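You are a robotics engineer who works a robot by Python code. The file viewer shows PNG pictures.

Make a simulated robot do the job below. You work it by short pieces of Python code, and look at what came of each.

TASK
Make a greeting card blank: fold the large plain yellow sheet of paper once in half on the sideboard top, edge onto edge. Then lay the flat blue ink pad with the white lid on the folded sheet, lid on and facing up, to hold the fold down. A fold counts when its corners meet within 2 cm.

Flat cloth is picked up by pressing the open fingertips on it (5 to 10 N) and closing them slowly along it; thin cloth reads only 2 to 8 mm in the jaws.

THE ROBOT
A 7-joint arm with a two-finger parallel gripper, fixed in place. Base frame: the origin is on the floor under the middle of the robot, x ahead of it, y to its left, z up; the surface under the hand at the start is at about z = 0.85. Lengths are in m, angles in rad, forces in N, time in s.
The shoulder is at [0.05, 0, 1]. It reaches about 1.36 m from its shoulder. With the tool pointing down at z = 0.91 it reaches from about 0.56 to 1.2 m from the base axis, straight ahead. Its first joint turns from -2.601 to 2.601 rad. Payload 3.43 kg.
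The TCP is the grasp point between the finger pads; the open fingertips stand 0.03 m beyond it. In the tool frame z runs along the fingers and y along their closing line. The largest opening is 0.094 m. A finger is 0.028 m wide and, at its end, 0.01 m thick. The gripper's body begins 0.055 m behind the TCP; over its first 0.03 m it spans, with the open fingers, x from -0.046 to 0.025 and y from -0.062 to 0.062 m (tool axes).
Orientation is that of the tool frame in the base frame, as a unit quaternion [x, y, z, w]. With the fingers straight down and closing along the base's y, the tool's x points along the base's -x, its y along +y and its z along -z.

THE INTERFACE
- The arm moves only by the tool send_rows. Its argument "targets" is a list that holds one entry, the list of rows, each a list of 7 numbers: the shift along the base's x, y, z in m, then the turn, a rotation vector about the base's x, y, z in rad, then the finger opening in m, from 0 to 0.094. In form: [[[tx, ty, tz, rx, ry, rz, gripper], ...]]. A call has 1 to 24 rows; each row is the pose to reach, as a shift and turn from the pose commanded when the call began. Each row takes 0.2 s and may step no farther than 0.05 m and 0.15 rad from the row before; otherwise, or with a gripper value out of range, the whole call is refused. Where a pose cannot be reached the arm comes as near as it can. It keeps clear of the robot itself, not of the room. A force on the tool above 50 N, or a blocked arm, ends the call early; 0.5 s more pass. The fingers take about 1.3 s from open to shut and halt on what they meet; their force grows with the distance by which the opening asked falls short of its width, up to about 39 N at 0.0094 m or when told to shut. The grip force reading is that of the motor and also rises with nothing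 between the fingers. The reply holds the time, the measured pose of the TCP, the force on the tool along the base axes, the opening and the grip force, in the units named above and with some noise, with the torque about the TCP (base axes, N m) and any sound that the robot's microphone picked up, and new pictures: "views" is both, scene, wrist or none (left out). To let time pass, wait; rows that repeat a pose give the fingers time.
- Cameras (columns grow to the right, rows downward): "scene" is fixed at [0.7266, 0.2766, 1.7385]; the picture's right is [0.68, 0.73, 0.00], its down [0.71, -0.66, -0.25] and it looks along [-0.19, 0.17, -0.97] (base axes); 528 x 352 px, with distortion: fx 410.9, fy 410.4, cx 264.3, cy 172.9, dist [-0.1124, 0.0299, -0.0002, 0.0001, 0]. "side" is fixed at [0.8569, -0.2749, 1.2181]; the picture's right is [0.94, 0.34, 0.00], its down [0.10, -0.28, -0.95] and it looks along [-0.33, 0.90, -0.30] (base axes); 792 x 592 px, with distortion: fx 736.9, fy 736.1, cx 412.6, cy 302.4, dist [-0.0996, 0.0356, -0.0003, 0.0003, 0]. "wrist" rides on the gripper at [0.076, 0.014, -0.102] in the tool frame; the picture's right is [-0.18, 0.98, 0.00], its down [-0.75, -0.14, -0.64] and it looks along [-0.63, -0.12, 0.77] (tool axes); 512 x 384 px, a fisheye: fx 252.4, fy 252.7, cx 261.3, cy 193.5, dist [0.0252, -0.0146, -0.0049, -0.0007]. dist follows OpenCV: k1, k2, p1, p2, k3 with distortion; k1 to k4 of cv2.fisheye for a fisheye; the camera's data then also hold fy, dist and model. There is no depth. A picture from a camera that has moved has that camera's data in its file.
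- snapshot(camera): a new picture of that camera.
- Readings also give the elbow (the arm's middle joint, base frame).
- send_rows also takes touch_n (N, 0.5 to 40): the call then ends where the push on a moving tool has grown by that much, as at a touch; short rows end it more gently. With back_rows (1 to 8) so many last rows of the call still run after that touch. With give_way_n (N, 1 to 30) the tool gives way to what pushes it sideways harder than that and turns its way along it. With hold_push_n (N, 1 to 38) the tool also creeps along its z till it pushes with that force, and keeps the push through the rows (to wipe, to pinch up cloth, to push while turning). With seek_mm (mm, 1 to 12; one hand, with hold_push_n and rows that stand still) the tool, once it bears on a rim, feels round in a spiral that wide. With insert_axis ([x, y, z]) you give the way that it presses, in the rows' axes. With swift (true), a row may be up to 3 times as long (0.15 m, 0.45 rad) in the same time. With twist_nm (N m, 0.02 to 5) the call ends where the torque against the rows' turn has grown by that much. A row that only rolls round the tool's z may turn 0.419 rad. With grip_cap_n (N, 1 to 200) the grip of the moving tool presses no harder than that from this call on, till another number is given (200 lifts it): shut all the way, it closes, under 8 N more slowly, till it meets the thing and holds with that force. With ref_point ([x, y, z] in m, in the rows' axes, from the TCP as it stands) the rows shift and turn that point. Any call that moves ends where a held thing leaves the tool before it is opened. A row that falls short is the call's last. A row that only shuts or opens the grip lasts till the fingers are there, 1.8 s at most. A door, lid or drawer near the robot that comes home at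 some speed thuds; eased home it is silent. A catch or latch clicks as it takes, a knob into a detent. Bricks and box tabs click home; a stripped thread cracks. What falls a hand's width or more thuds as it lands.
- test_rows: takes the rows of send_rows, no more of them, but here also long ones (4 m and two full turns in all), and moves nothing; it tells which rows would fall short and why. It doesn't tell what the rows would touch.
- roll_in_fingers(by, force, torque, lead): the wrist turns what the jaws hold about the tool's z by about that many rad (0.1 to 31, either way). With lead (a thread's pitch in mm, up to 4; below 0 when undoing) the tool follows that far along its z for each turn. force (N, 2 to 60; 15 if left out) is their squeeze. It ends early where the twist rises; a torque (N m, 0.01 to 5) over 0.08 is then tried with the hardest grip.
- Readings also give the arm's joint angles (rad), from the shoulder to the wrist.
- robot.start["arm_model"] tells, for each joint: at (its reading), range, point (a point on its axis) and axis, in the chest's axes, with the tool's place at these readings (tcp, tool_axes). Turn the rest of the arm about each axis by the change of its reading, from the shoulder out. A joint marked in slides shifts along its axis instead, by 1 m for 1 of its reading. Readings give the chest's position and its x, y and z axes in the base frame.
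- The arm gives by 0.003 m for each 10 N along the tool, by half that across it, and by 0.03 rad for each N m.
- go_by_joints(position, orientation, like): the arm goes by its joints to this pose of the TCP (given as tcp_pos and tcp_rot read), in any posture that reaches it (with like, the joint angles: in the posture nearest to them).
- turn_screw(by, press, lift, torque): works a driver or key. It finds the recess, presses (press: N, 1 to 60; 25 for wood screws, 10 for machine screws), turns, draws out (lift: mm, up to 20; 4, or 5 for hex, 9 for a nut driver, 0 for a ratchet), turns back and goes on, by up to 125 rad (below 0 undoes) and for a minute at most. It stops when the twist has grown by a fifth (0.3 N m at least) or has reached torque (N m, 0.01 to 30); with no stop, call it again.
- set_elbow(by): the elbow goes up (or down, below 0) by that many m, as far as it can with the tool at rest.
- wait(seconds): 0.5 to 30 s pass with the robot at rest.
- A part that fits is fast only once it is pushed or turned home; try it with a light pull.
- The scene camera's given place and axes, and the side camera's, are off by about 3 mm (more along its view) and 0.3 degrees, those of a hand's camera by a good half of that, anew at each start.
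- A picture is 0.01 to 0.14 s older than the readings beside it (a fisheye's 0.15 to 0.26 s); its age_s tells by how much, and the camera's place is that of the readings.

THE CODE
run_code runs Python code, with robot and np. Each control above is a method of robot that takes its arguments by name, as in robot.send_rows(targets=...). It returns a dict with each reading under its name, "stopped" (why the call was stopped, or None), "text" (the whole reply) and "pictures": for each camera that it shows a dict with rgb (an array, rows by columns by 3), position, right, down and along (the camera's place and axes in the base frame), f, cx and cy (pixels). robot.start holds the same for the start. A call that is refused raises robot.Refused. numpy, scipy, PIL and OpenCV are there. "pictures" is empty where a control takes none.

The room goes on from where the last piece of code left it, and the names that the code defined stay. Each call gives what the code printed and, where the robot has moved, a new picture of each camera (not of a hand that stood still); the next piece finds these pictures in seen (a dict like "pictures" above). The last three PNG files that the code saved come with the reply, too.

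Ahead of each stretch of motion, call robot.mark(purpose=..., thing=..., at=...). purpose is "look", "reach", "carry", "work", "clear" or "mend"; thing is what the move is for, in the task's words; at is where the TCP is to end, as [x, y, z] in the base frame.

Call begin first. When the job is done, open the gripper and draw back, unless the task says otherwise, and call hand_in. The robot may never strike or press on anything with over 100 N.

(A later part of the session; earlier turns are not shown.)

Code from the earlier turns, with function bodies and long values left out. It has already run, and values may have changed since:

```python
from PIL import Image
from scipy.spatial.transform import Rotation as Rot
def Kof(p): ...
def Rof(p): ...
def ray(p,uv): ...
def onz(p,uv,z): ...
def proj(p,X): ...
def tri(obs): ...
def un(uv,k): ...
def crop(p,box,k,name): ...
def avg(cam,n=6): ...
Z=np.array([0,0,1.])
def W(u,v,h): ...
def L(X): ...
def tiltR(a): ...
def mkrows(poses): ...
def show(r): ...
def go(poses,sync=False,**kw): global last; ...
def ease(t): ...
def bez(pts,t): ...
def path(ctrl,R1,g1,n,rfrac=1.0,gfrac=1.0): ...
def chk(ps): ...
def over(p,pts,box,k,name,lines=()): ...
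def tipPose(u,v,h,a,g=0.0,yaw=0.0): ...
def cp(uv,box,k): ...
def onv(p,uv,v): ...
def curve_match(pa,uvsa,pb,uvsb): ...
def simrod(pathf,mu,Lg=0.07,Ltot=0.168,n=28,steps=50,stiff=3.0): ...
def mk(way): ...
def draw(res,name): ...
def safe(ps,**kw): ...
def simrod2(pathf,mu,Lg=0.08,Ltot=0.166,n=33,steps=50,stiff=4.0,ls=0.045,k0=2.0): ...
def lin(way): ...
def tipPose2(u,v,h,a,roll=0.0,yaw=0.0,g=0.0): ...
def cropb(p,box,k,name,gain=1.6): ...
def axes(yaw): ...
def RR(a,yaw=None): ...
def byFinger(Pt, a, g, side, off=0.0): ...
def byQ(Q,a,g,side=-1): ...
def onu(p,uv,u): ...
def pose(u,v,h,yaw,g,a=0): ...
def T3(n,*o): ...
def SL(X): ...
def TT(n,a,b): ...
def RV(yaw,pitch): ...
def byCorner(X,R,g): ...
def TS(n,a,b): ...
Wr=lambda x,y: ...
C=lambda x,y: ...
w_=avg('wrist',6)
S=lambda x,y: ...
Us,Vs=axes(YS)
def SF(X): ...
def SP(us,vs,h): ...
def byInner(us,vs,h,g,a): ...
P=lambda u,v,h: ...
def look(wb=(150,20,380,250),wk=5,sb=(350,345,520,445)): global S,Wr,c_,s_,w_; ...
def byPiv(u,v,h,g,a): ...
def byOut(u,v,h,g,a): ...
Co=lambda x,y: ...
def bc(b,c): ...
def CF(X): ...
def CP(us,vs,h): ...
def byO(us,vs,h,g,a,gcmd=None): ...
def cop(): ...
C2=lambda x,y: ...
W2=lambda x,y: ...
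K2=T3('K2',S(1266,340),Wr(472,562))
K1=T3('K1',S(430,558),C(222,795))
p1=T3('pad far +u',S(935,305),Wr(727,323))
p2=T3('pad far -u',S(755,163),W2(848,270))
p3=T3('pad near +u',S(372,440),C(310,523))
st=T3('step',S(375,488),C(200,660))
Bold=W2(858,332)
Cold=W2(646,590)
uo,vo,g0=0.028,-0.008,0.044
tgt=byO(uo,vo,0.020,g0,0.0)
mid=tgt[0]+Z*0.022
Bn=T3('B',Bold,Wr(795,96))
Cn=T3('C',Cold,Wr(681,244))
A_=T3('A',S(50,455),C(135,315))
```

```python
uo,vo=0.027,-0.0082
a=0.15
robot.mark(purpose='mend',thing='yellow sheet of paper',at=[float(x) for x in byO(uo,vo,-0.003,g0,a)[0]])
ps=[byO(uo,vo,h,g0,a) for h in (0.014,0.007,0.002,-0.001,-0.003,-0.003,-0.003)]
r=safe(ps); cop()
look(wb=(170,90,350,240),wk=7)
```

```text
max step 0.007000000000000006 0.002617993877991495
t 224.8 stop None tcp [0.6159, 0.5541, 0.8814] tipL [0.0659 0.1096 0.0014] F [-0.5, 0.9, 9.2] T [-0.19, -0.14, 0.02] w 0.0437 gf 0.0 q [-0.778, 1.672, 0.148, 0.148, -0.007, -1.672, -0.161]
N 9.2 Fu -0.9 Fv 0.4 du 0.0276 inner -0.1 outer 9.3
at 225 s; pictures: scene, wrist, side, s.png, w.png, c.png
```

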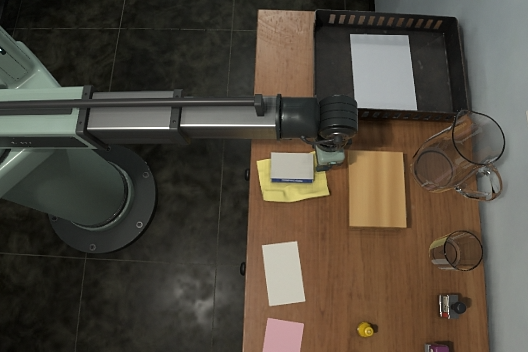

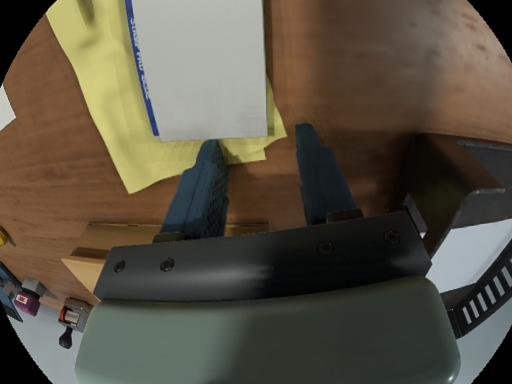

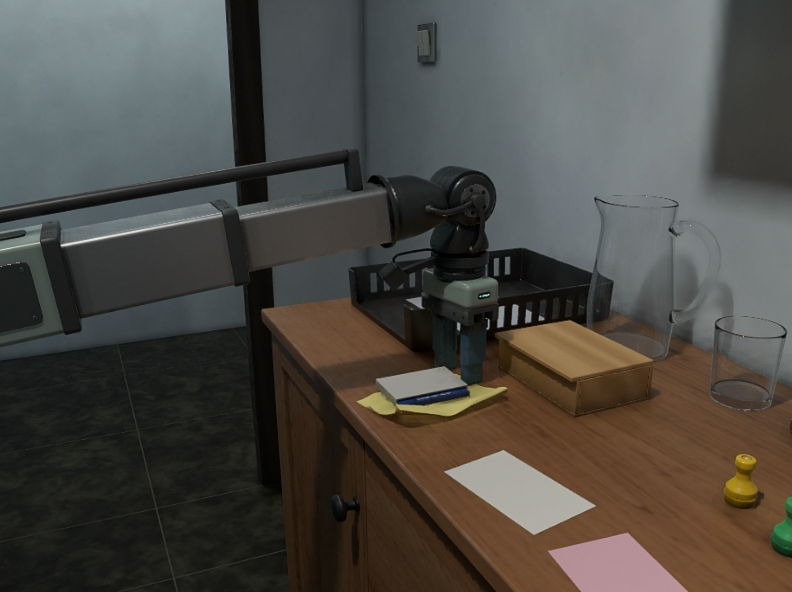

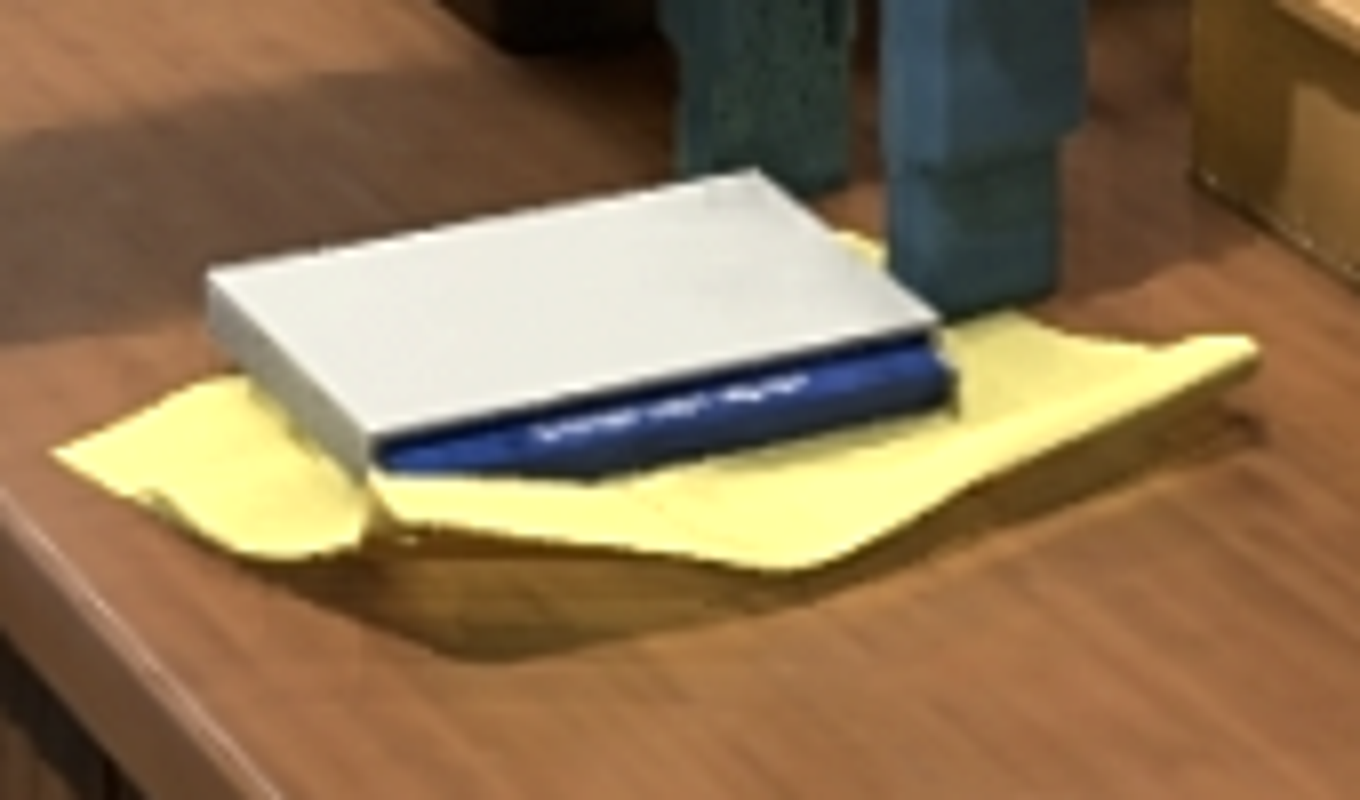

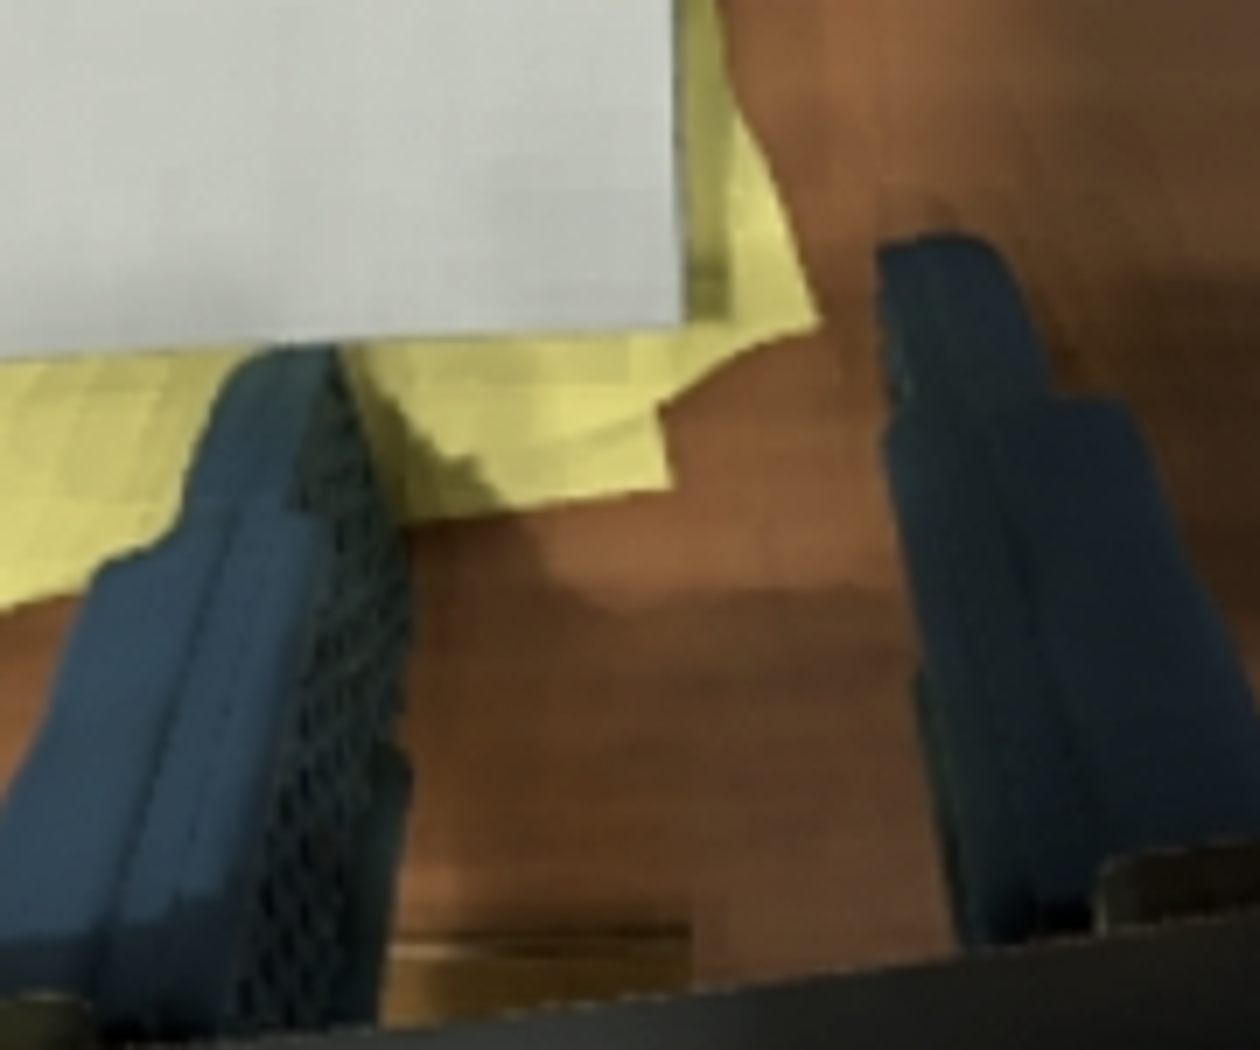

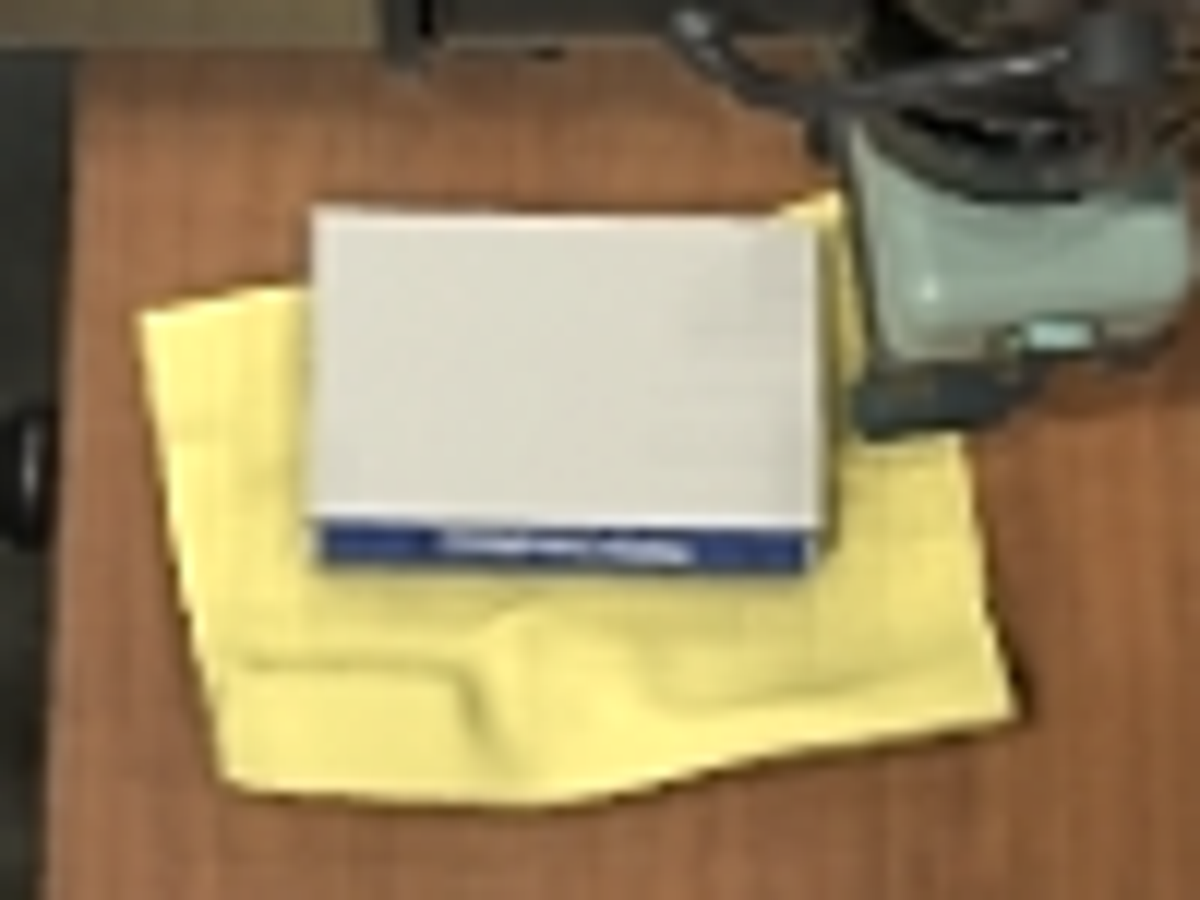

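```python
a=-1.2
r=safe([byO(uo,vo,-0.003,g0,x) for x in (-0.6,a,a,a)]); cop()
print(r['tcp_pos'],Rot.from_quat(r['tcp_rot']).apply([0,0,1])@Us)
```

```text
max step 0.0005283188089450102 0.01308996938995747
t 225.7 stop None tcp [0.6157, 0.5544, 0.8811] tipL [0.0659 0.1098 0.0011] F [0.1, 0.1, 11.6] T [-0.09, -0.02, 0.01] w 0.0437 gf 0.0 q [-0.782, 1.672, 0.148, 0.148, -0.017, -1.67, -0.157]
N 11.6 Fu 0.0 Fv 0.1 du 0.0059 inner 4.5 outer 7.1
[0.6157, 0.5544, 0.8811] 0.017895425275935364
at 226 s; pictures: scene, wrist, side
```

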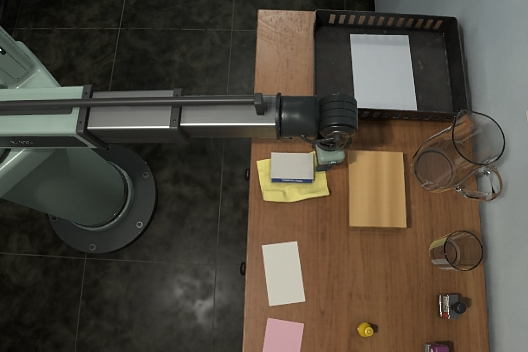

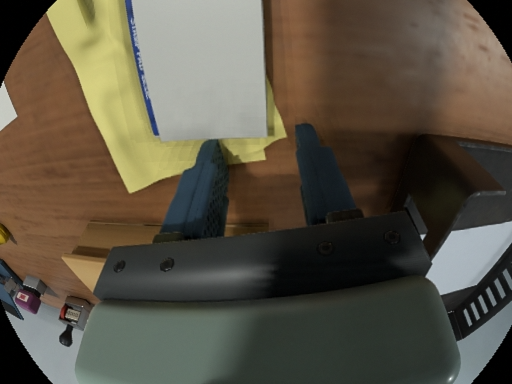

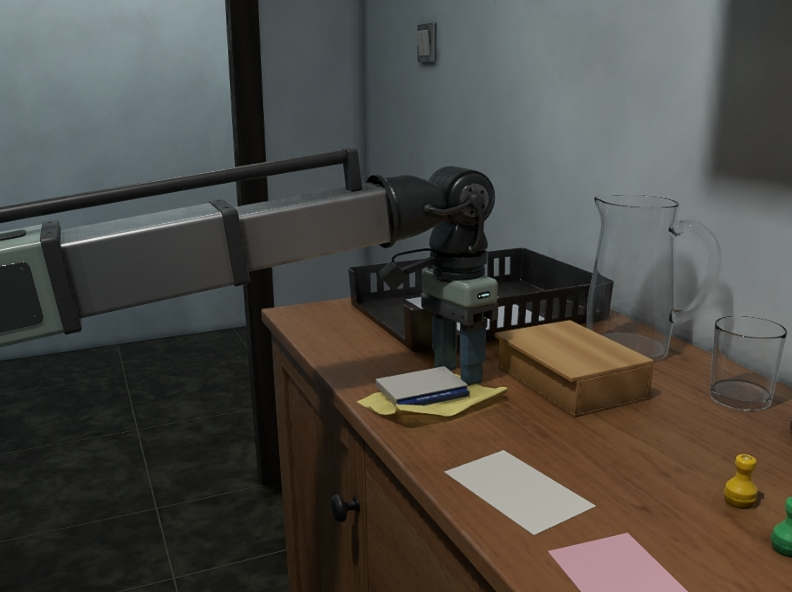

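```python
robot.mark(purpose='mend',thing='yellow sheet of paper',at=[float(x) for x in byO(uo,vo,-0.003,0.030,a)[0]])
gs=[0.044,0.0405,0.037,0.0335,0.030,0.030,0.030,0.030]
ps=[byO(uo,vo,-0.003,gs[i],a,gcmd=gs[min(i+1,len(gs)-1)]) for i in range(len(gs)-1)]
r=safe(ps); cop()
look(wb=(170,70,350,220),wk=7)
```

```text
max step 0.0017500000000000503 0.0
t 227.3 stop None tcp [0.6177, 0.552, 0.8805] tipL [0.0691 0.1097 0.0005] F [-1.9, 2.8, 10.6] T [-0.09, 0.0, -0.04] w 0.0293 gf 0.0 q [-0.777, 1.672, 0.148, 0.148, -0.023, -1.669, -0.164]
N 10.6 Fu -3.2 Fv 1.1 du 0.0141 inner 1.5 outer 9.1
at 227 s; pictures: scene, wrist, side, s.png, w.png, c.png
```

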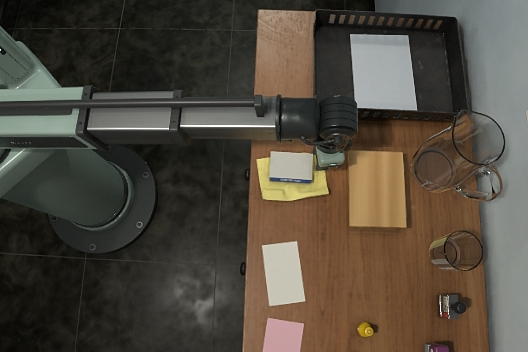

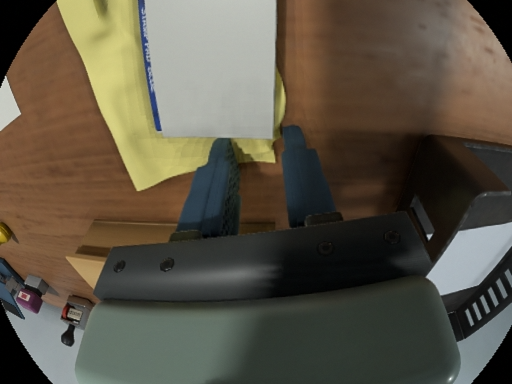

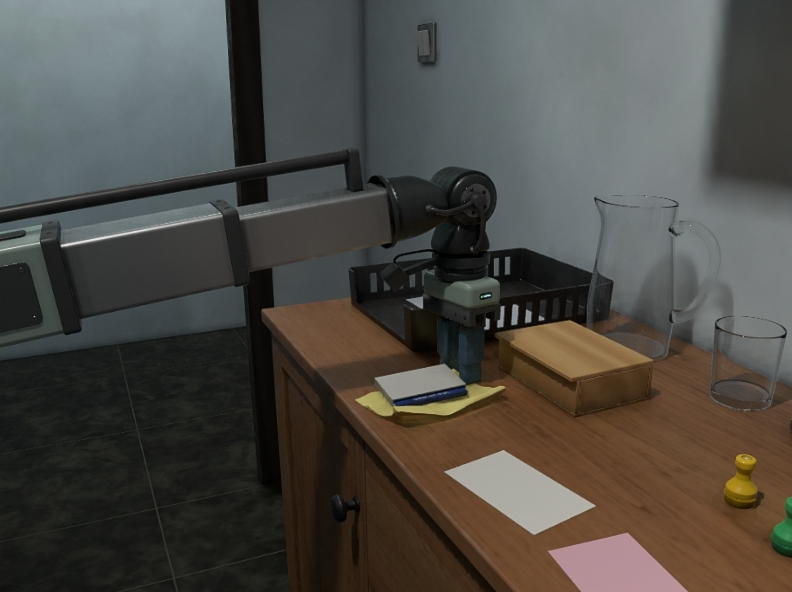

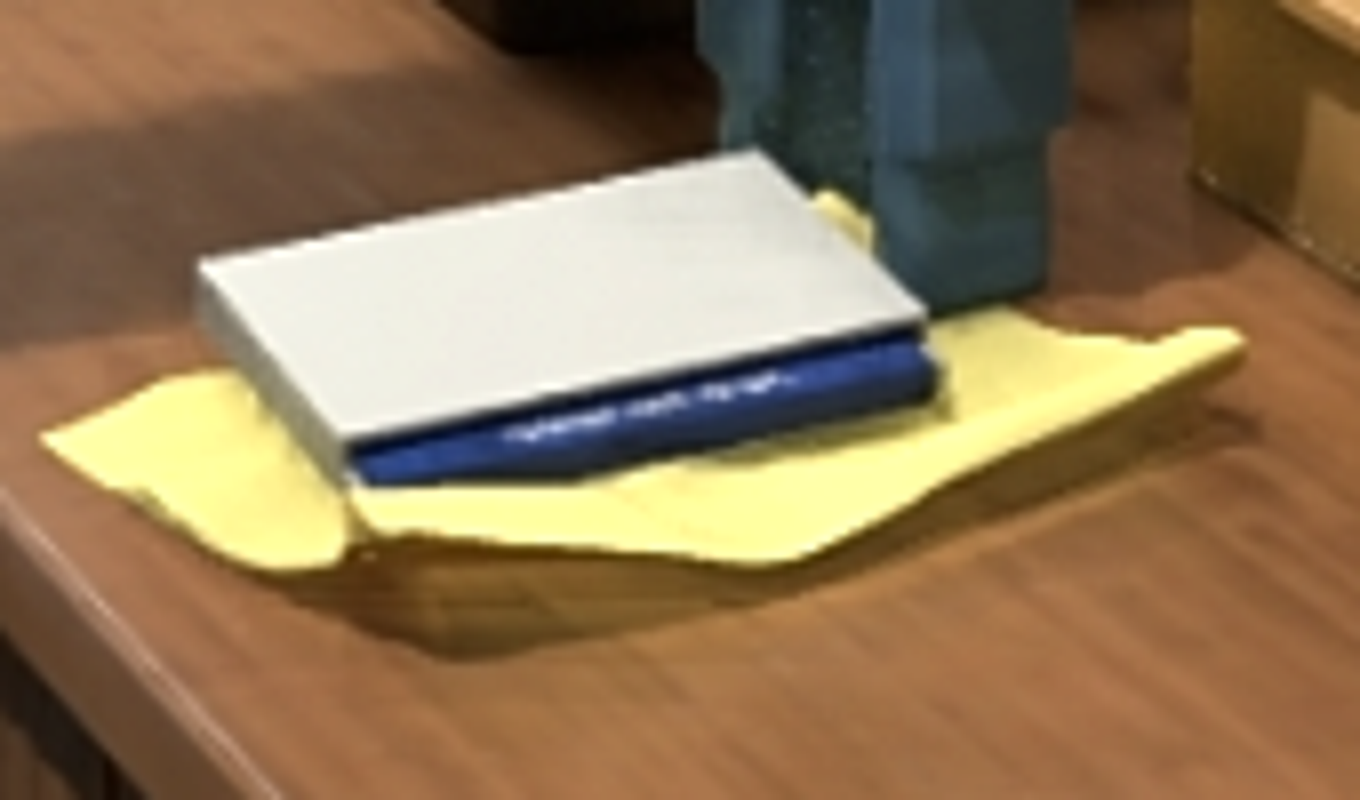

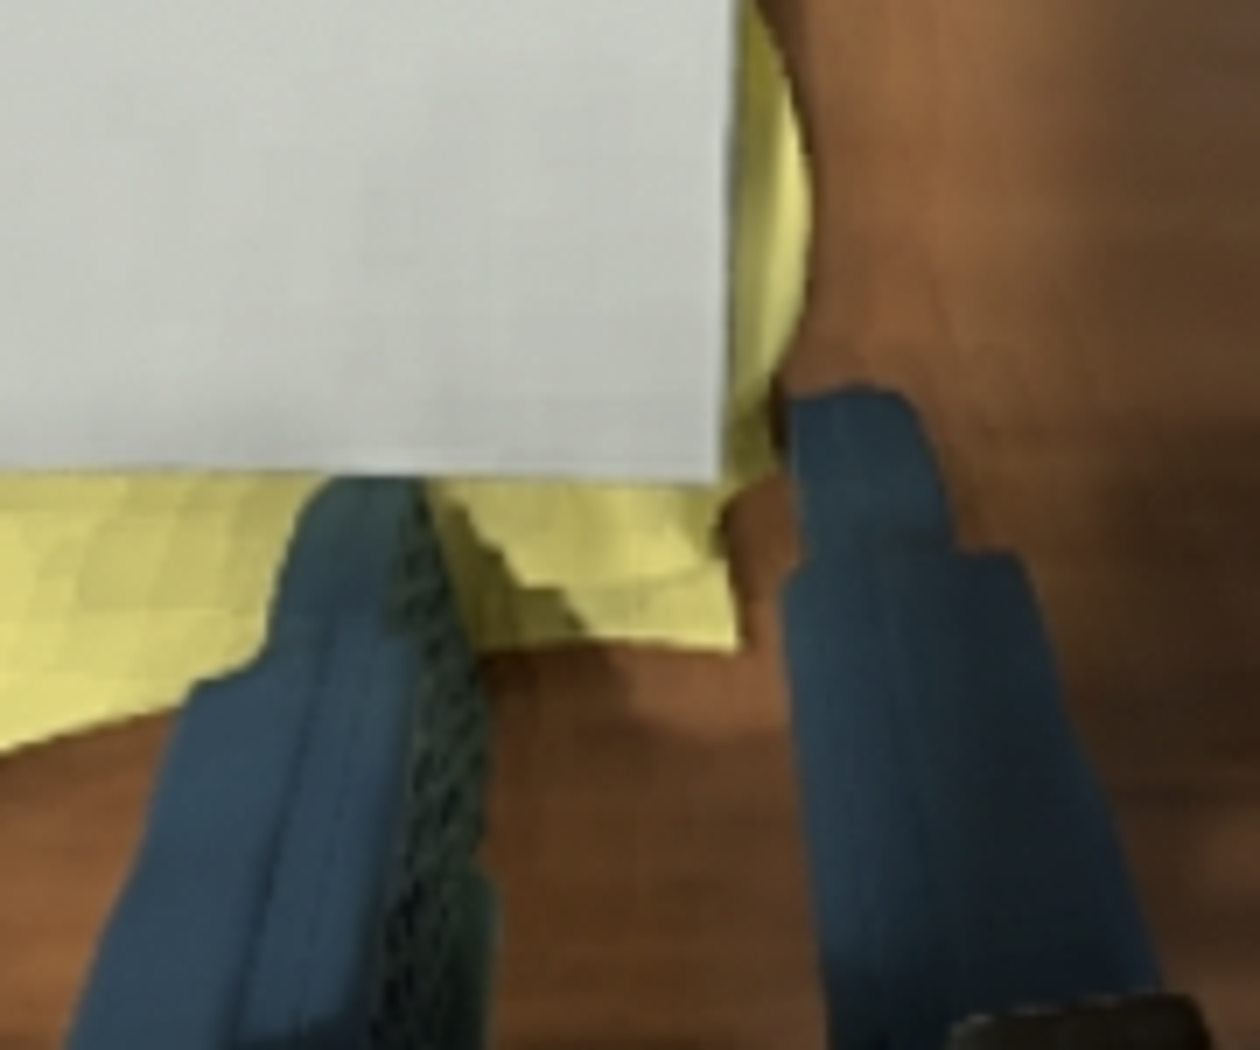

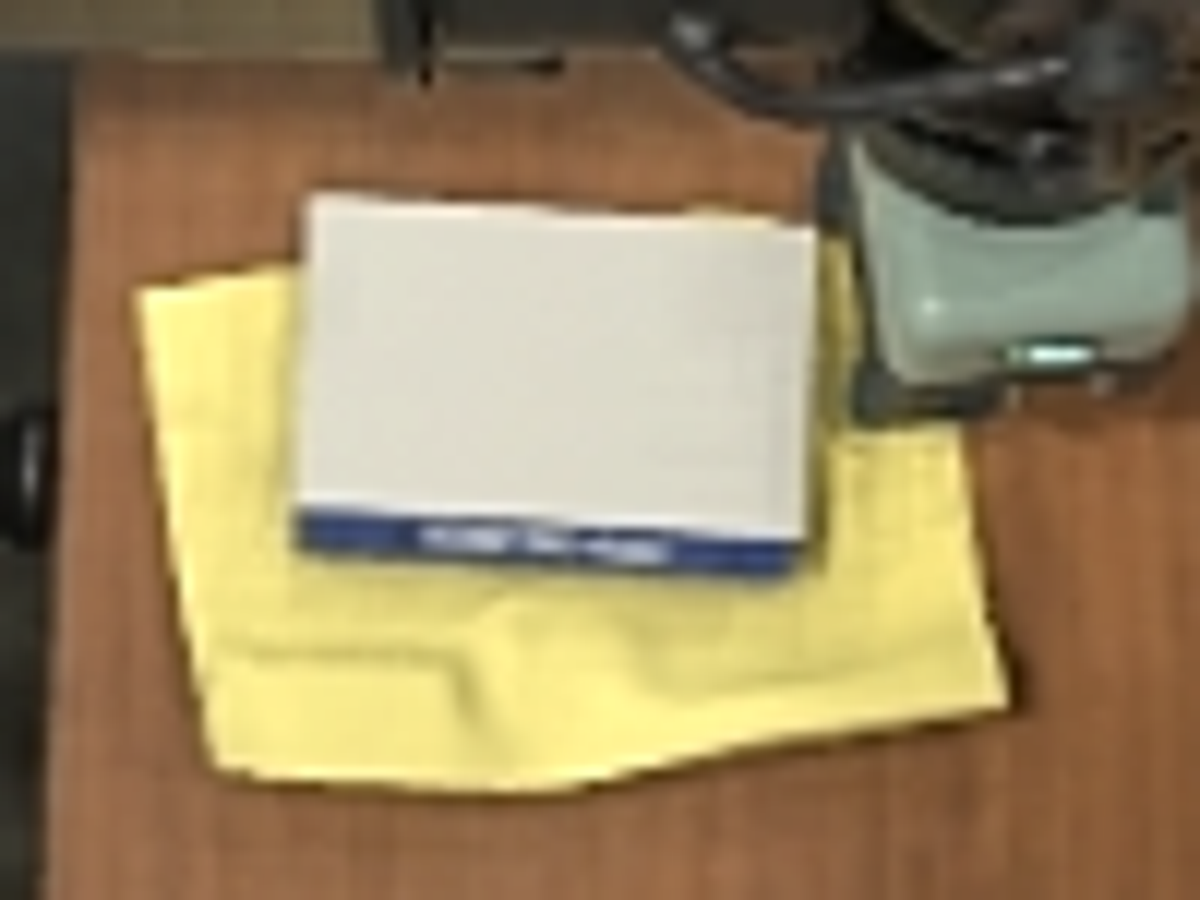

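```python
for n,q,h in (('B',(777,470),0.001),('C',(740,650),0.002),('inner',(790,400),0.001),('outer',(420,478),0.002),('pad',(720,483),0.018)):
    print(n,CF(onz(*Wr(*q),0.85+h)))
p2=T3('pad far -u',S(757,148),Wr(720,483))
```

```text
B [-0.0074 -0.0152  0.001 ]
C [-0.0017  0.0013  0.002 ]
inner [-0.0093 -0.0215  0.001 ]
outer [ 0.0218 -0.0202  0.002 ]
pad [-0.0037 -0.0237  0.018 ]
pad far -u [0.0641 0.0917 0.0209] [0.0008, 0.0008]
at 227 s; pictures: none, as the robot has not moved
```

```python
robot.mark(purpose='clear',thing='yellow sheet of paper',at=[float(x) for x in byO(uo,vo,0.03,0.044,0)[0]])
ps=[byO(uo,vo,-0.002,0.030,-0.6,gcmd=0.034),byO(uo-0.001,vo,-0.001,0.034,0,gcmd=0.038),byO(uo-0.002,vo,0.002,0.038,0,gcmd=0.044),byO(uo-0.001,vo,0.009,0.044,0),byO(uo,vo,0.018,0.044,0),byO(uo,vo,0.026,0.044,0),byO(uo,vo,0.030,0.044,0)]
r=safe(ps)
look(wb=(170,40,350,190),wk=7)
```

```text
max step 0.009055385138137426 0.010471975511965976
t 229.0 stop None tcp [0.6147, 0.5547, 0.9107] tipL [0.0643 0.1092 0.0307] F [-0.3, -0.6, -0.1] T [0.02, 0.0, -0.01] w 0.0436 gf 0.1 q [-0.775, 1.709, 0.148, 0.148, 0.002, -1.707, -0.162]
at 229 s; pictures: scene, wrist, side, s.png, w.png, c.png
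```

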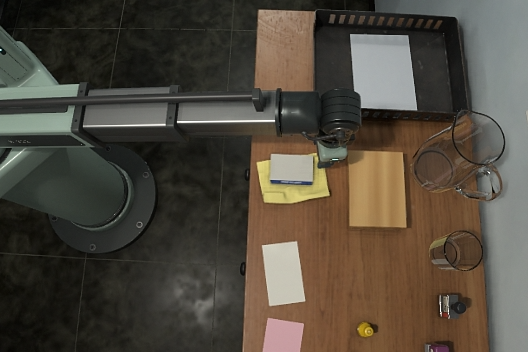

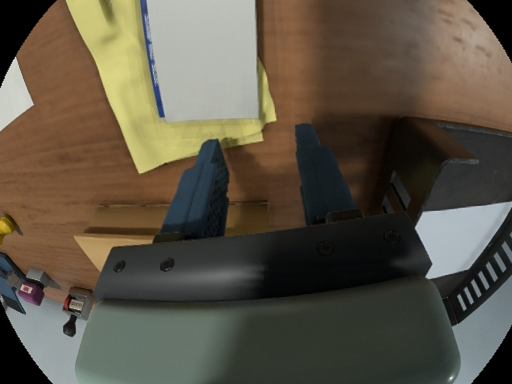

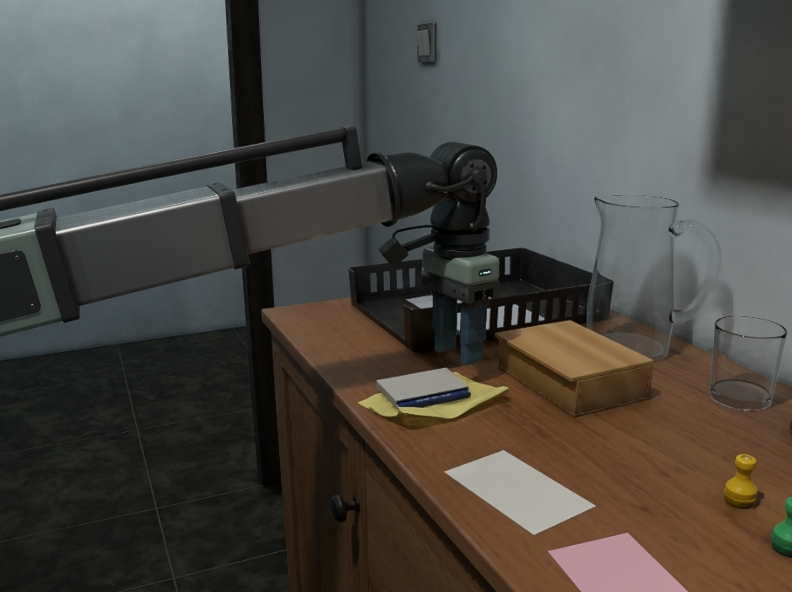

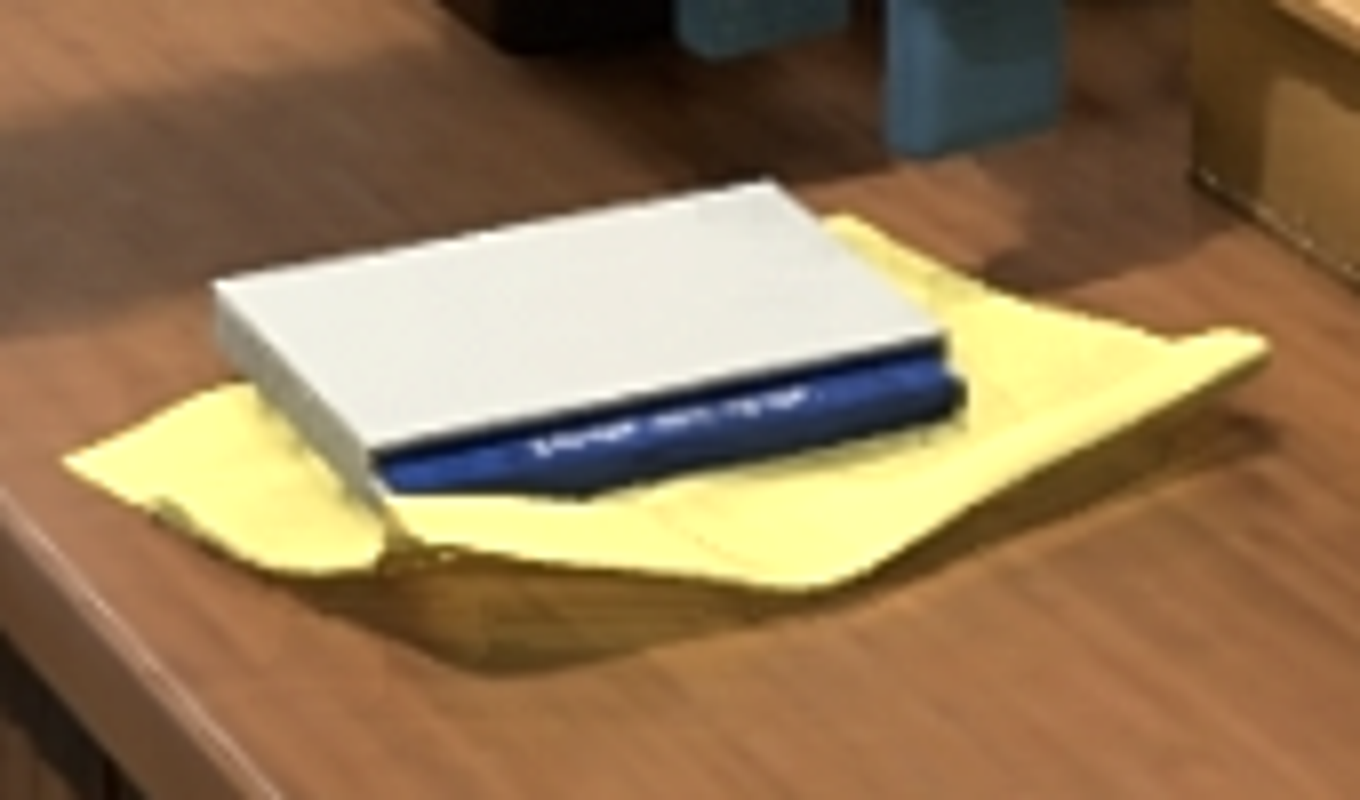

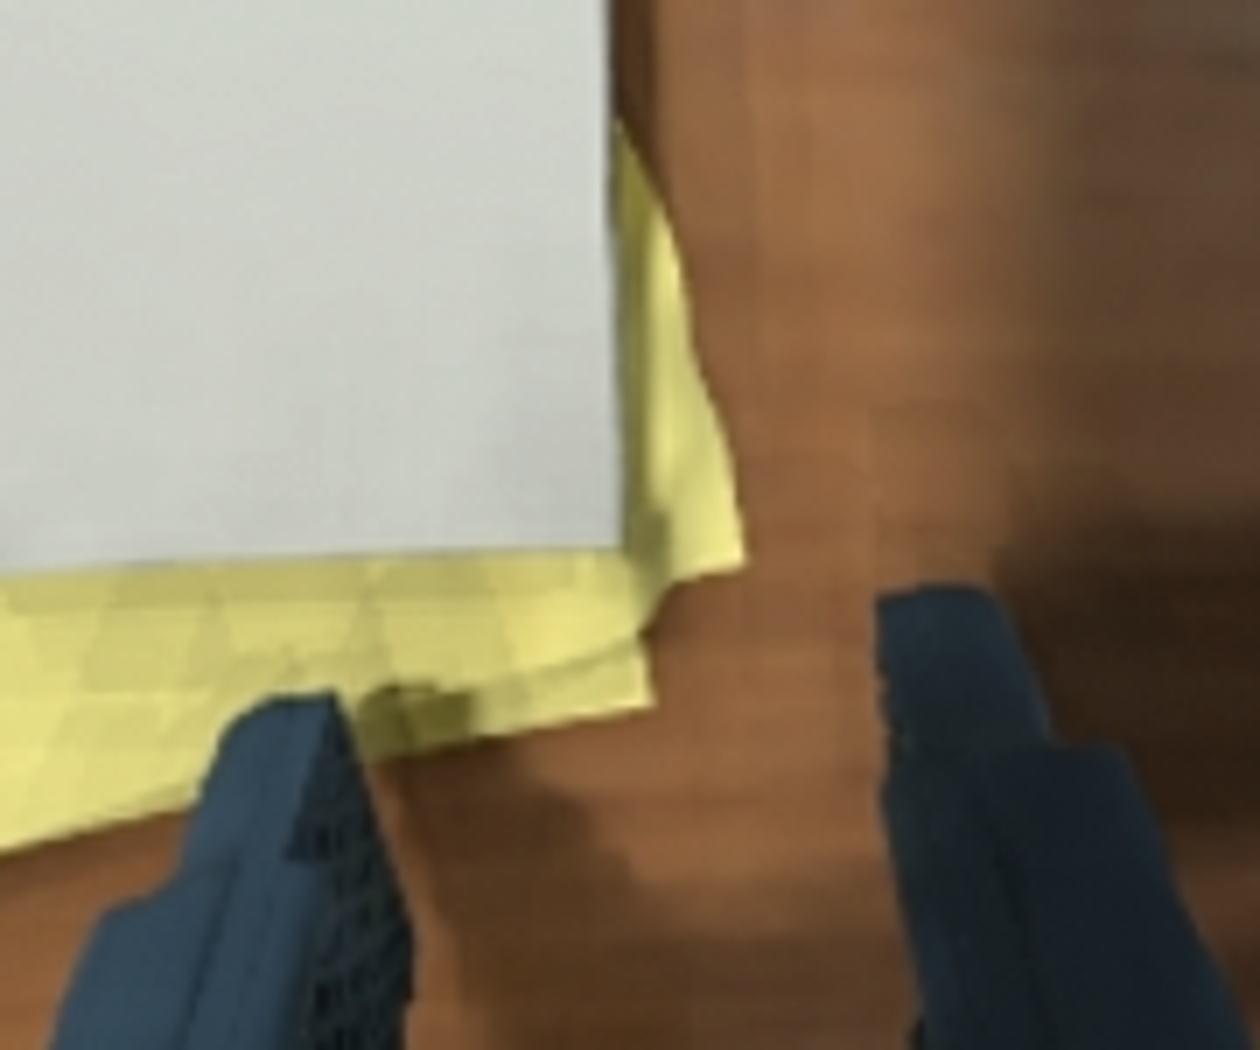

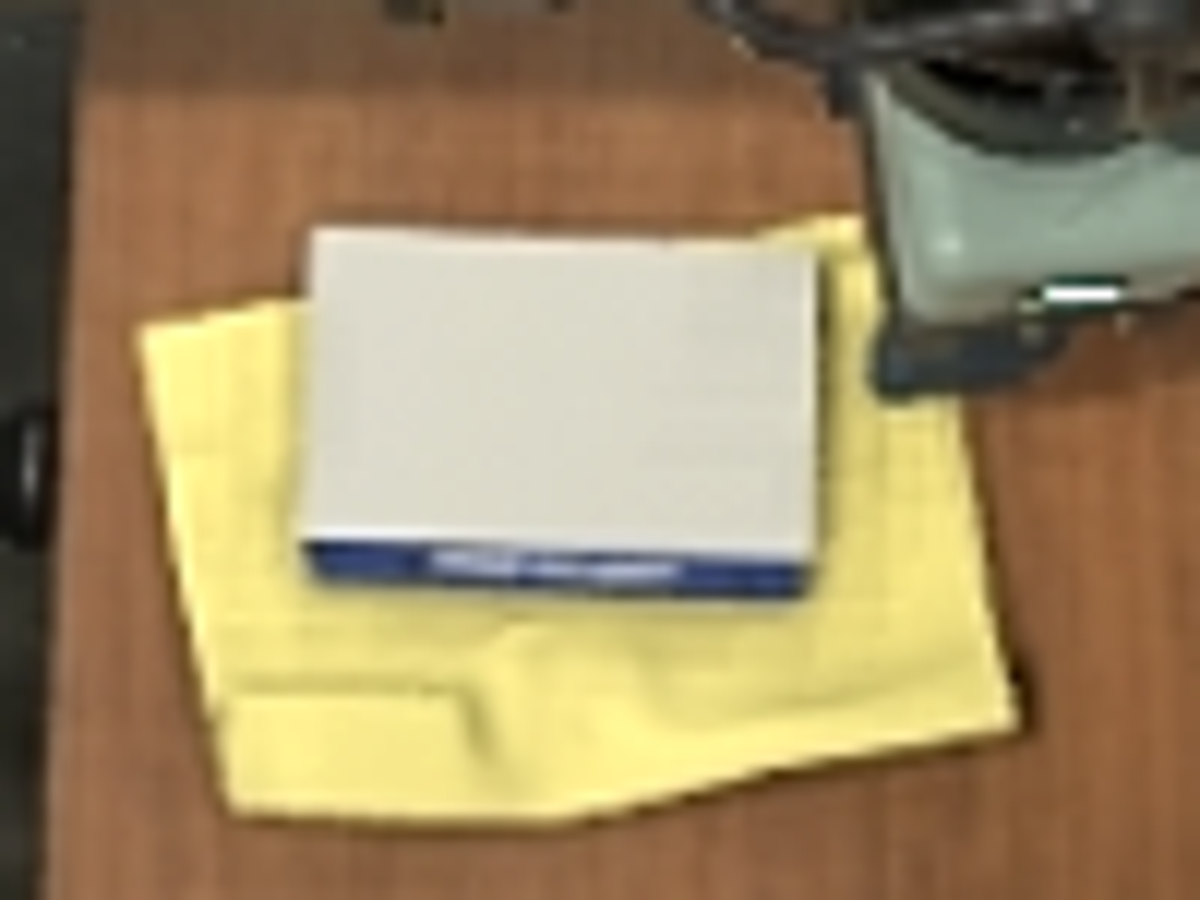

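```python
def gap(b,c,hs=((0.001,0.001),(0.002,0.002),(0.004,0.002),(0.001,0.004))):
    for hb,hc in hs:
        Bb=onz(*b,0.85+hb);Cc=onz(*c,0.85+hc);print(hb,hc,CF(Bb),CF(Cc),CF(Bb)-CF(Cc),round(np.linalg.norm(Bb-Cc),4))
Bo2=Wr(746,562);Co2=Wr(656,707)
gap(Bo2,Co2)
for q in [(735,470),(700,355),(675,235),(615,118)]: print(CF(onz(*Wr(*q),0.852)))
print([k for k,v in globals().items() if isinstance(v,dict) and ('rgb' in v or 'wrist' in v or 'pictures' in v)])
import os; print(sorted(os.listdir('.')))
```

```text
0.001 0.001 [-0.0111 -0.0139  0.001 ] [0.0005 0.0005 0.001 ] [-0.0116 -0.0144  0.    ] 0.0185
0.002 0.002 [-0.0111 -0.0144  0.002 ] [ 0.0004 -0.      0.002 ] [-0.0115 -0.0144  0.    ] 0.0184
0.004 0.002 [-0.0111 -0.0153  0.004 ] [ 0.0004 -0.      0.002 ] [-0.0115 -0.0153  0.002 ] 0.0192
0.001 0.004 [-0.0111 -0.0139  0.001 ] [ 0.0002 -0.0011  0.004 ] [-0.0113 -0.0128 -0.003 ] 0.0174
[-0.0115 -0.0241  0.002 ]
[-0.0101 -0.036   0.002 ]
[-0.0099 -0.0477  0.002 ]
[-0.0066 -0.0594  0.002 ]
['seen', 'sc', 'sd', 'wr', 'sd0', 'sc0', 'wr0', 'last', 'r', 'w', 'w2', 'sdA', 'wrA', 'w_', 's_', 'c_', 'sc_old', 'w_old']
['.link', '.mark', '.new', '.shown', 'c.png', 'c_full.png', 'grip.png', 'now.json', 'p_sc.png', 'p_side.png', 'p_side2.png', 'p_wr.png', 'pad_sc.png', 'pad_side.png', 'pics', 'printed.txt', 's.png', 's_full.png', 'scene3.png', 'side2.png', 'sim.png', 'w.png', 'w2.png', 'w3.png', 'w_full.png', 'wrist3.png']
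at 229 s; pictures: none, as the robot has not moved
```

```python
fs=sorted(os.listdir('pics'));print(len(fs),fs[:12],fs[-12:])
```

```text
2288 ['000_scene.json', '000_scene.png', '000_side.json', '000_side.png', '000_wrist.json', '000_wrist.png', '001_scene.json', '001_scene.png', '001_side.json', '001_side.png', '001_wrist.json', '001_wrist.png'] ['994_scene.json', '994_scene.png', '995_wrist.json', '995_wrist.png', '996_wrist.json', '996_wrist.png', '997_wrist.json', '997_wrist.png', '998_wrist.json', '998_wrist.png', '999_wrist.json', '999_wrist.png']
at 229 s; pictures: none, as the robot has not moved
```

```python
import json
from PIL import ImageDraw
ws=sorted([int(f.split('_')[0]) for f in fs if f.endswith('wrist.json')])
print(open('pics/%03d_wrist.json'%ws[-1]).read()[:600])
keep=[];prev=None
for n in ws:
    j=json.load(open('pics/%03d_wrist.json'%n)); pos=np.array(j['position'])
    if prev is None or np.linalg.norm(pos-prev)>0.003: keep.append(n)
    prev=pos
print(len(keep),keep)
def sheet(ns,name,cols=6,k=(256,192)):
    im=Image.new('RGB',(cols*k[0],-(-len(ns)//cols)*k[1]))
    for i,n in enumerate(ns):
        t=Image.open('pics/%03d_wrist.png'%n).resize(k); ImageDraw.Draw(t).text((4,4),str(n),fill=(255,255,255)); im.paste(t,((i%cols)*k[0],(i//cols)*k[1]))
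    im.save(name)
sheet(keep[-36:],'cs2.png'); sheet(keep[-72:-36],'cs1.png')
```

```text
{"position": [0.558, 0.5009, 1.0124], "right": [-0.6845, 0.729, 0.0012], "down": [0.5588, 0.5236, 0.6432], "along": [0.4682, 0.4409, -0.7657], "f": 252.4, "cx": 261.3, "cy": 193.5, "fy": 252.7, "dist": [0.0252, -0.0146, -0.0049, -0.0007], "model": "fisheye", "age_s": 0.225}
68 [0, 22, 24, 28, 31, 34, 37, 40, 43, 46, 68, 77, 85, 89, 100, 102, 106, 114, 119, 123, 130, 146, 152, 168, 188, 190, 212, 228, 231, 251, 254, 256, 307, 328, 349, 370, 391, 452, 473, 494, 515, 536, 557, 578, 599, 620, 641, 662, 683, 704, 725, 746, 767, 793, 814, 835, 856, 877, 898, 919, 940, 974, 995, 1028, 1067, 1088, 1112, 1133]
at 229 s; pictures: cs2.png, cs1.png
```

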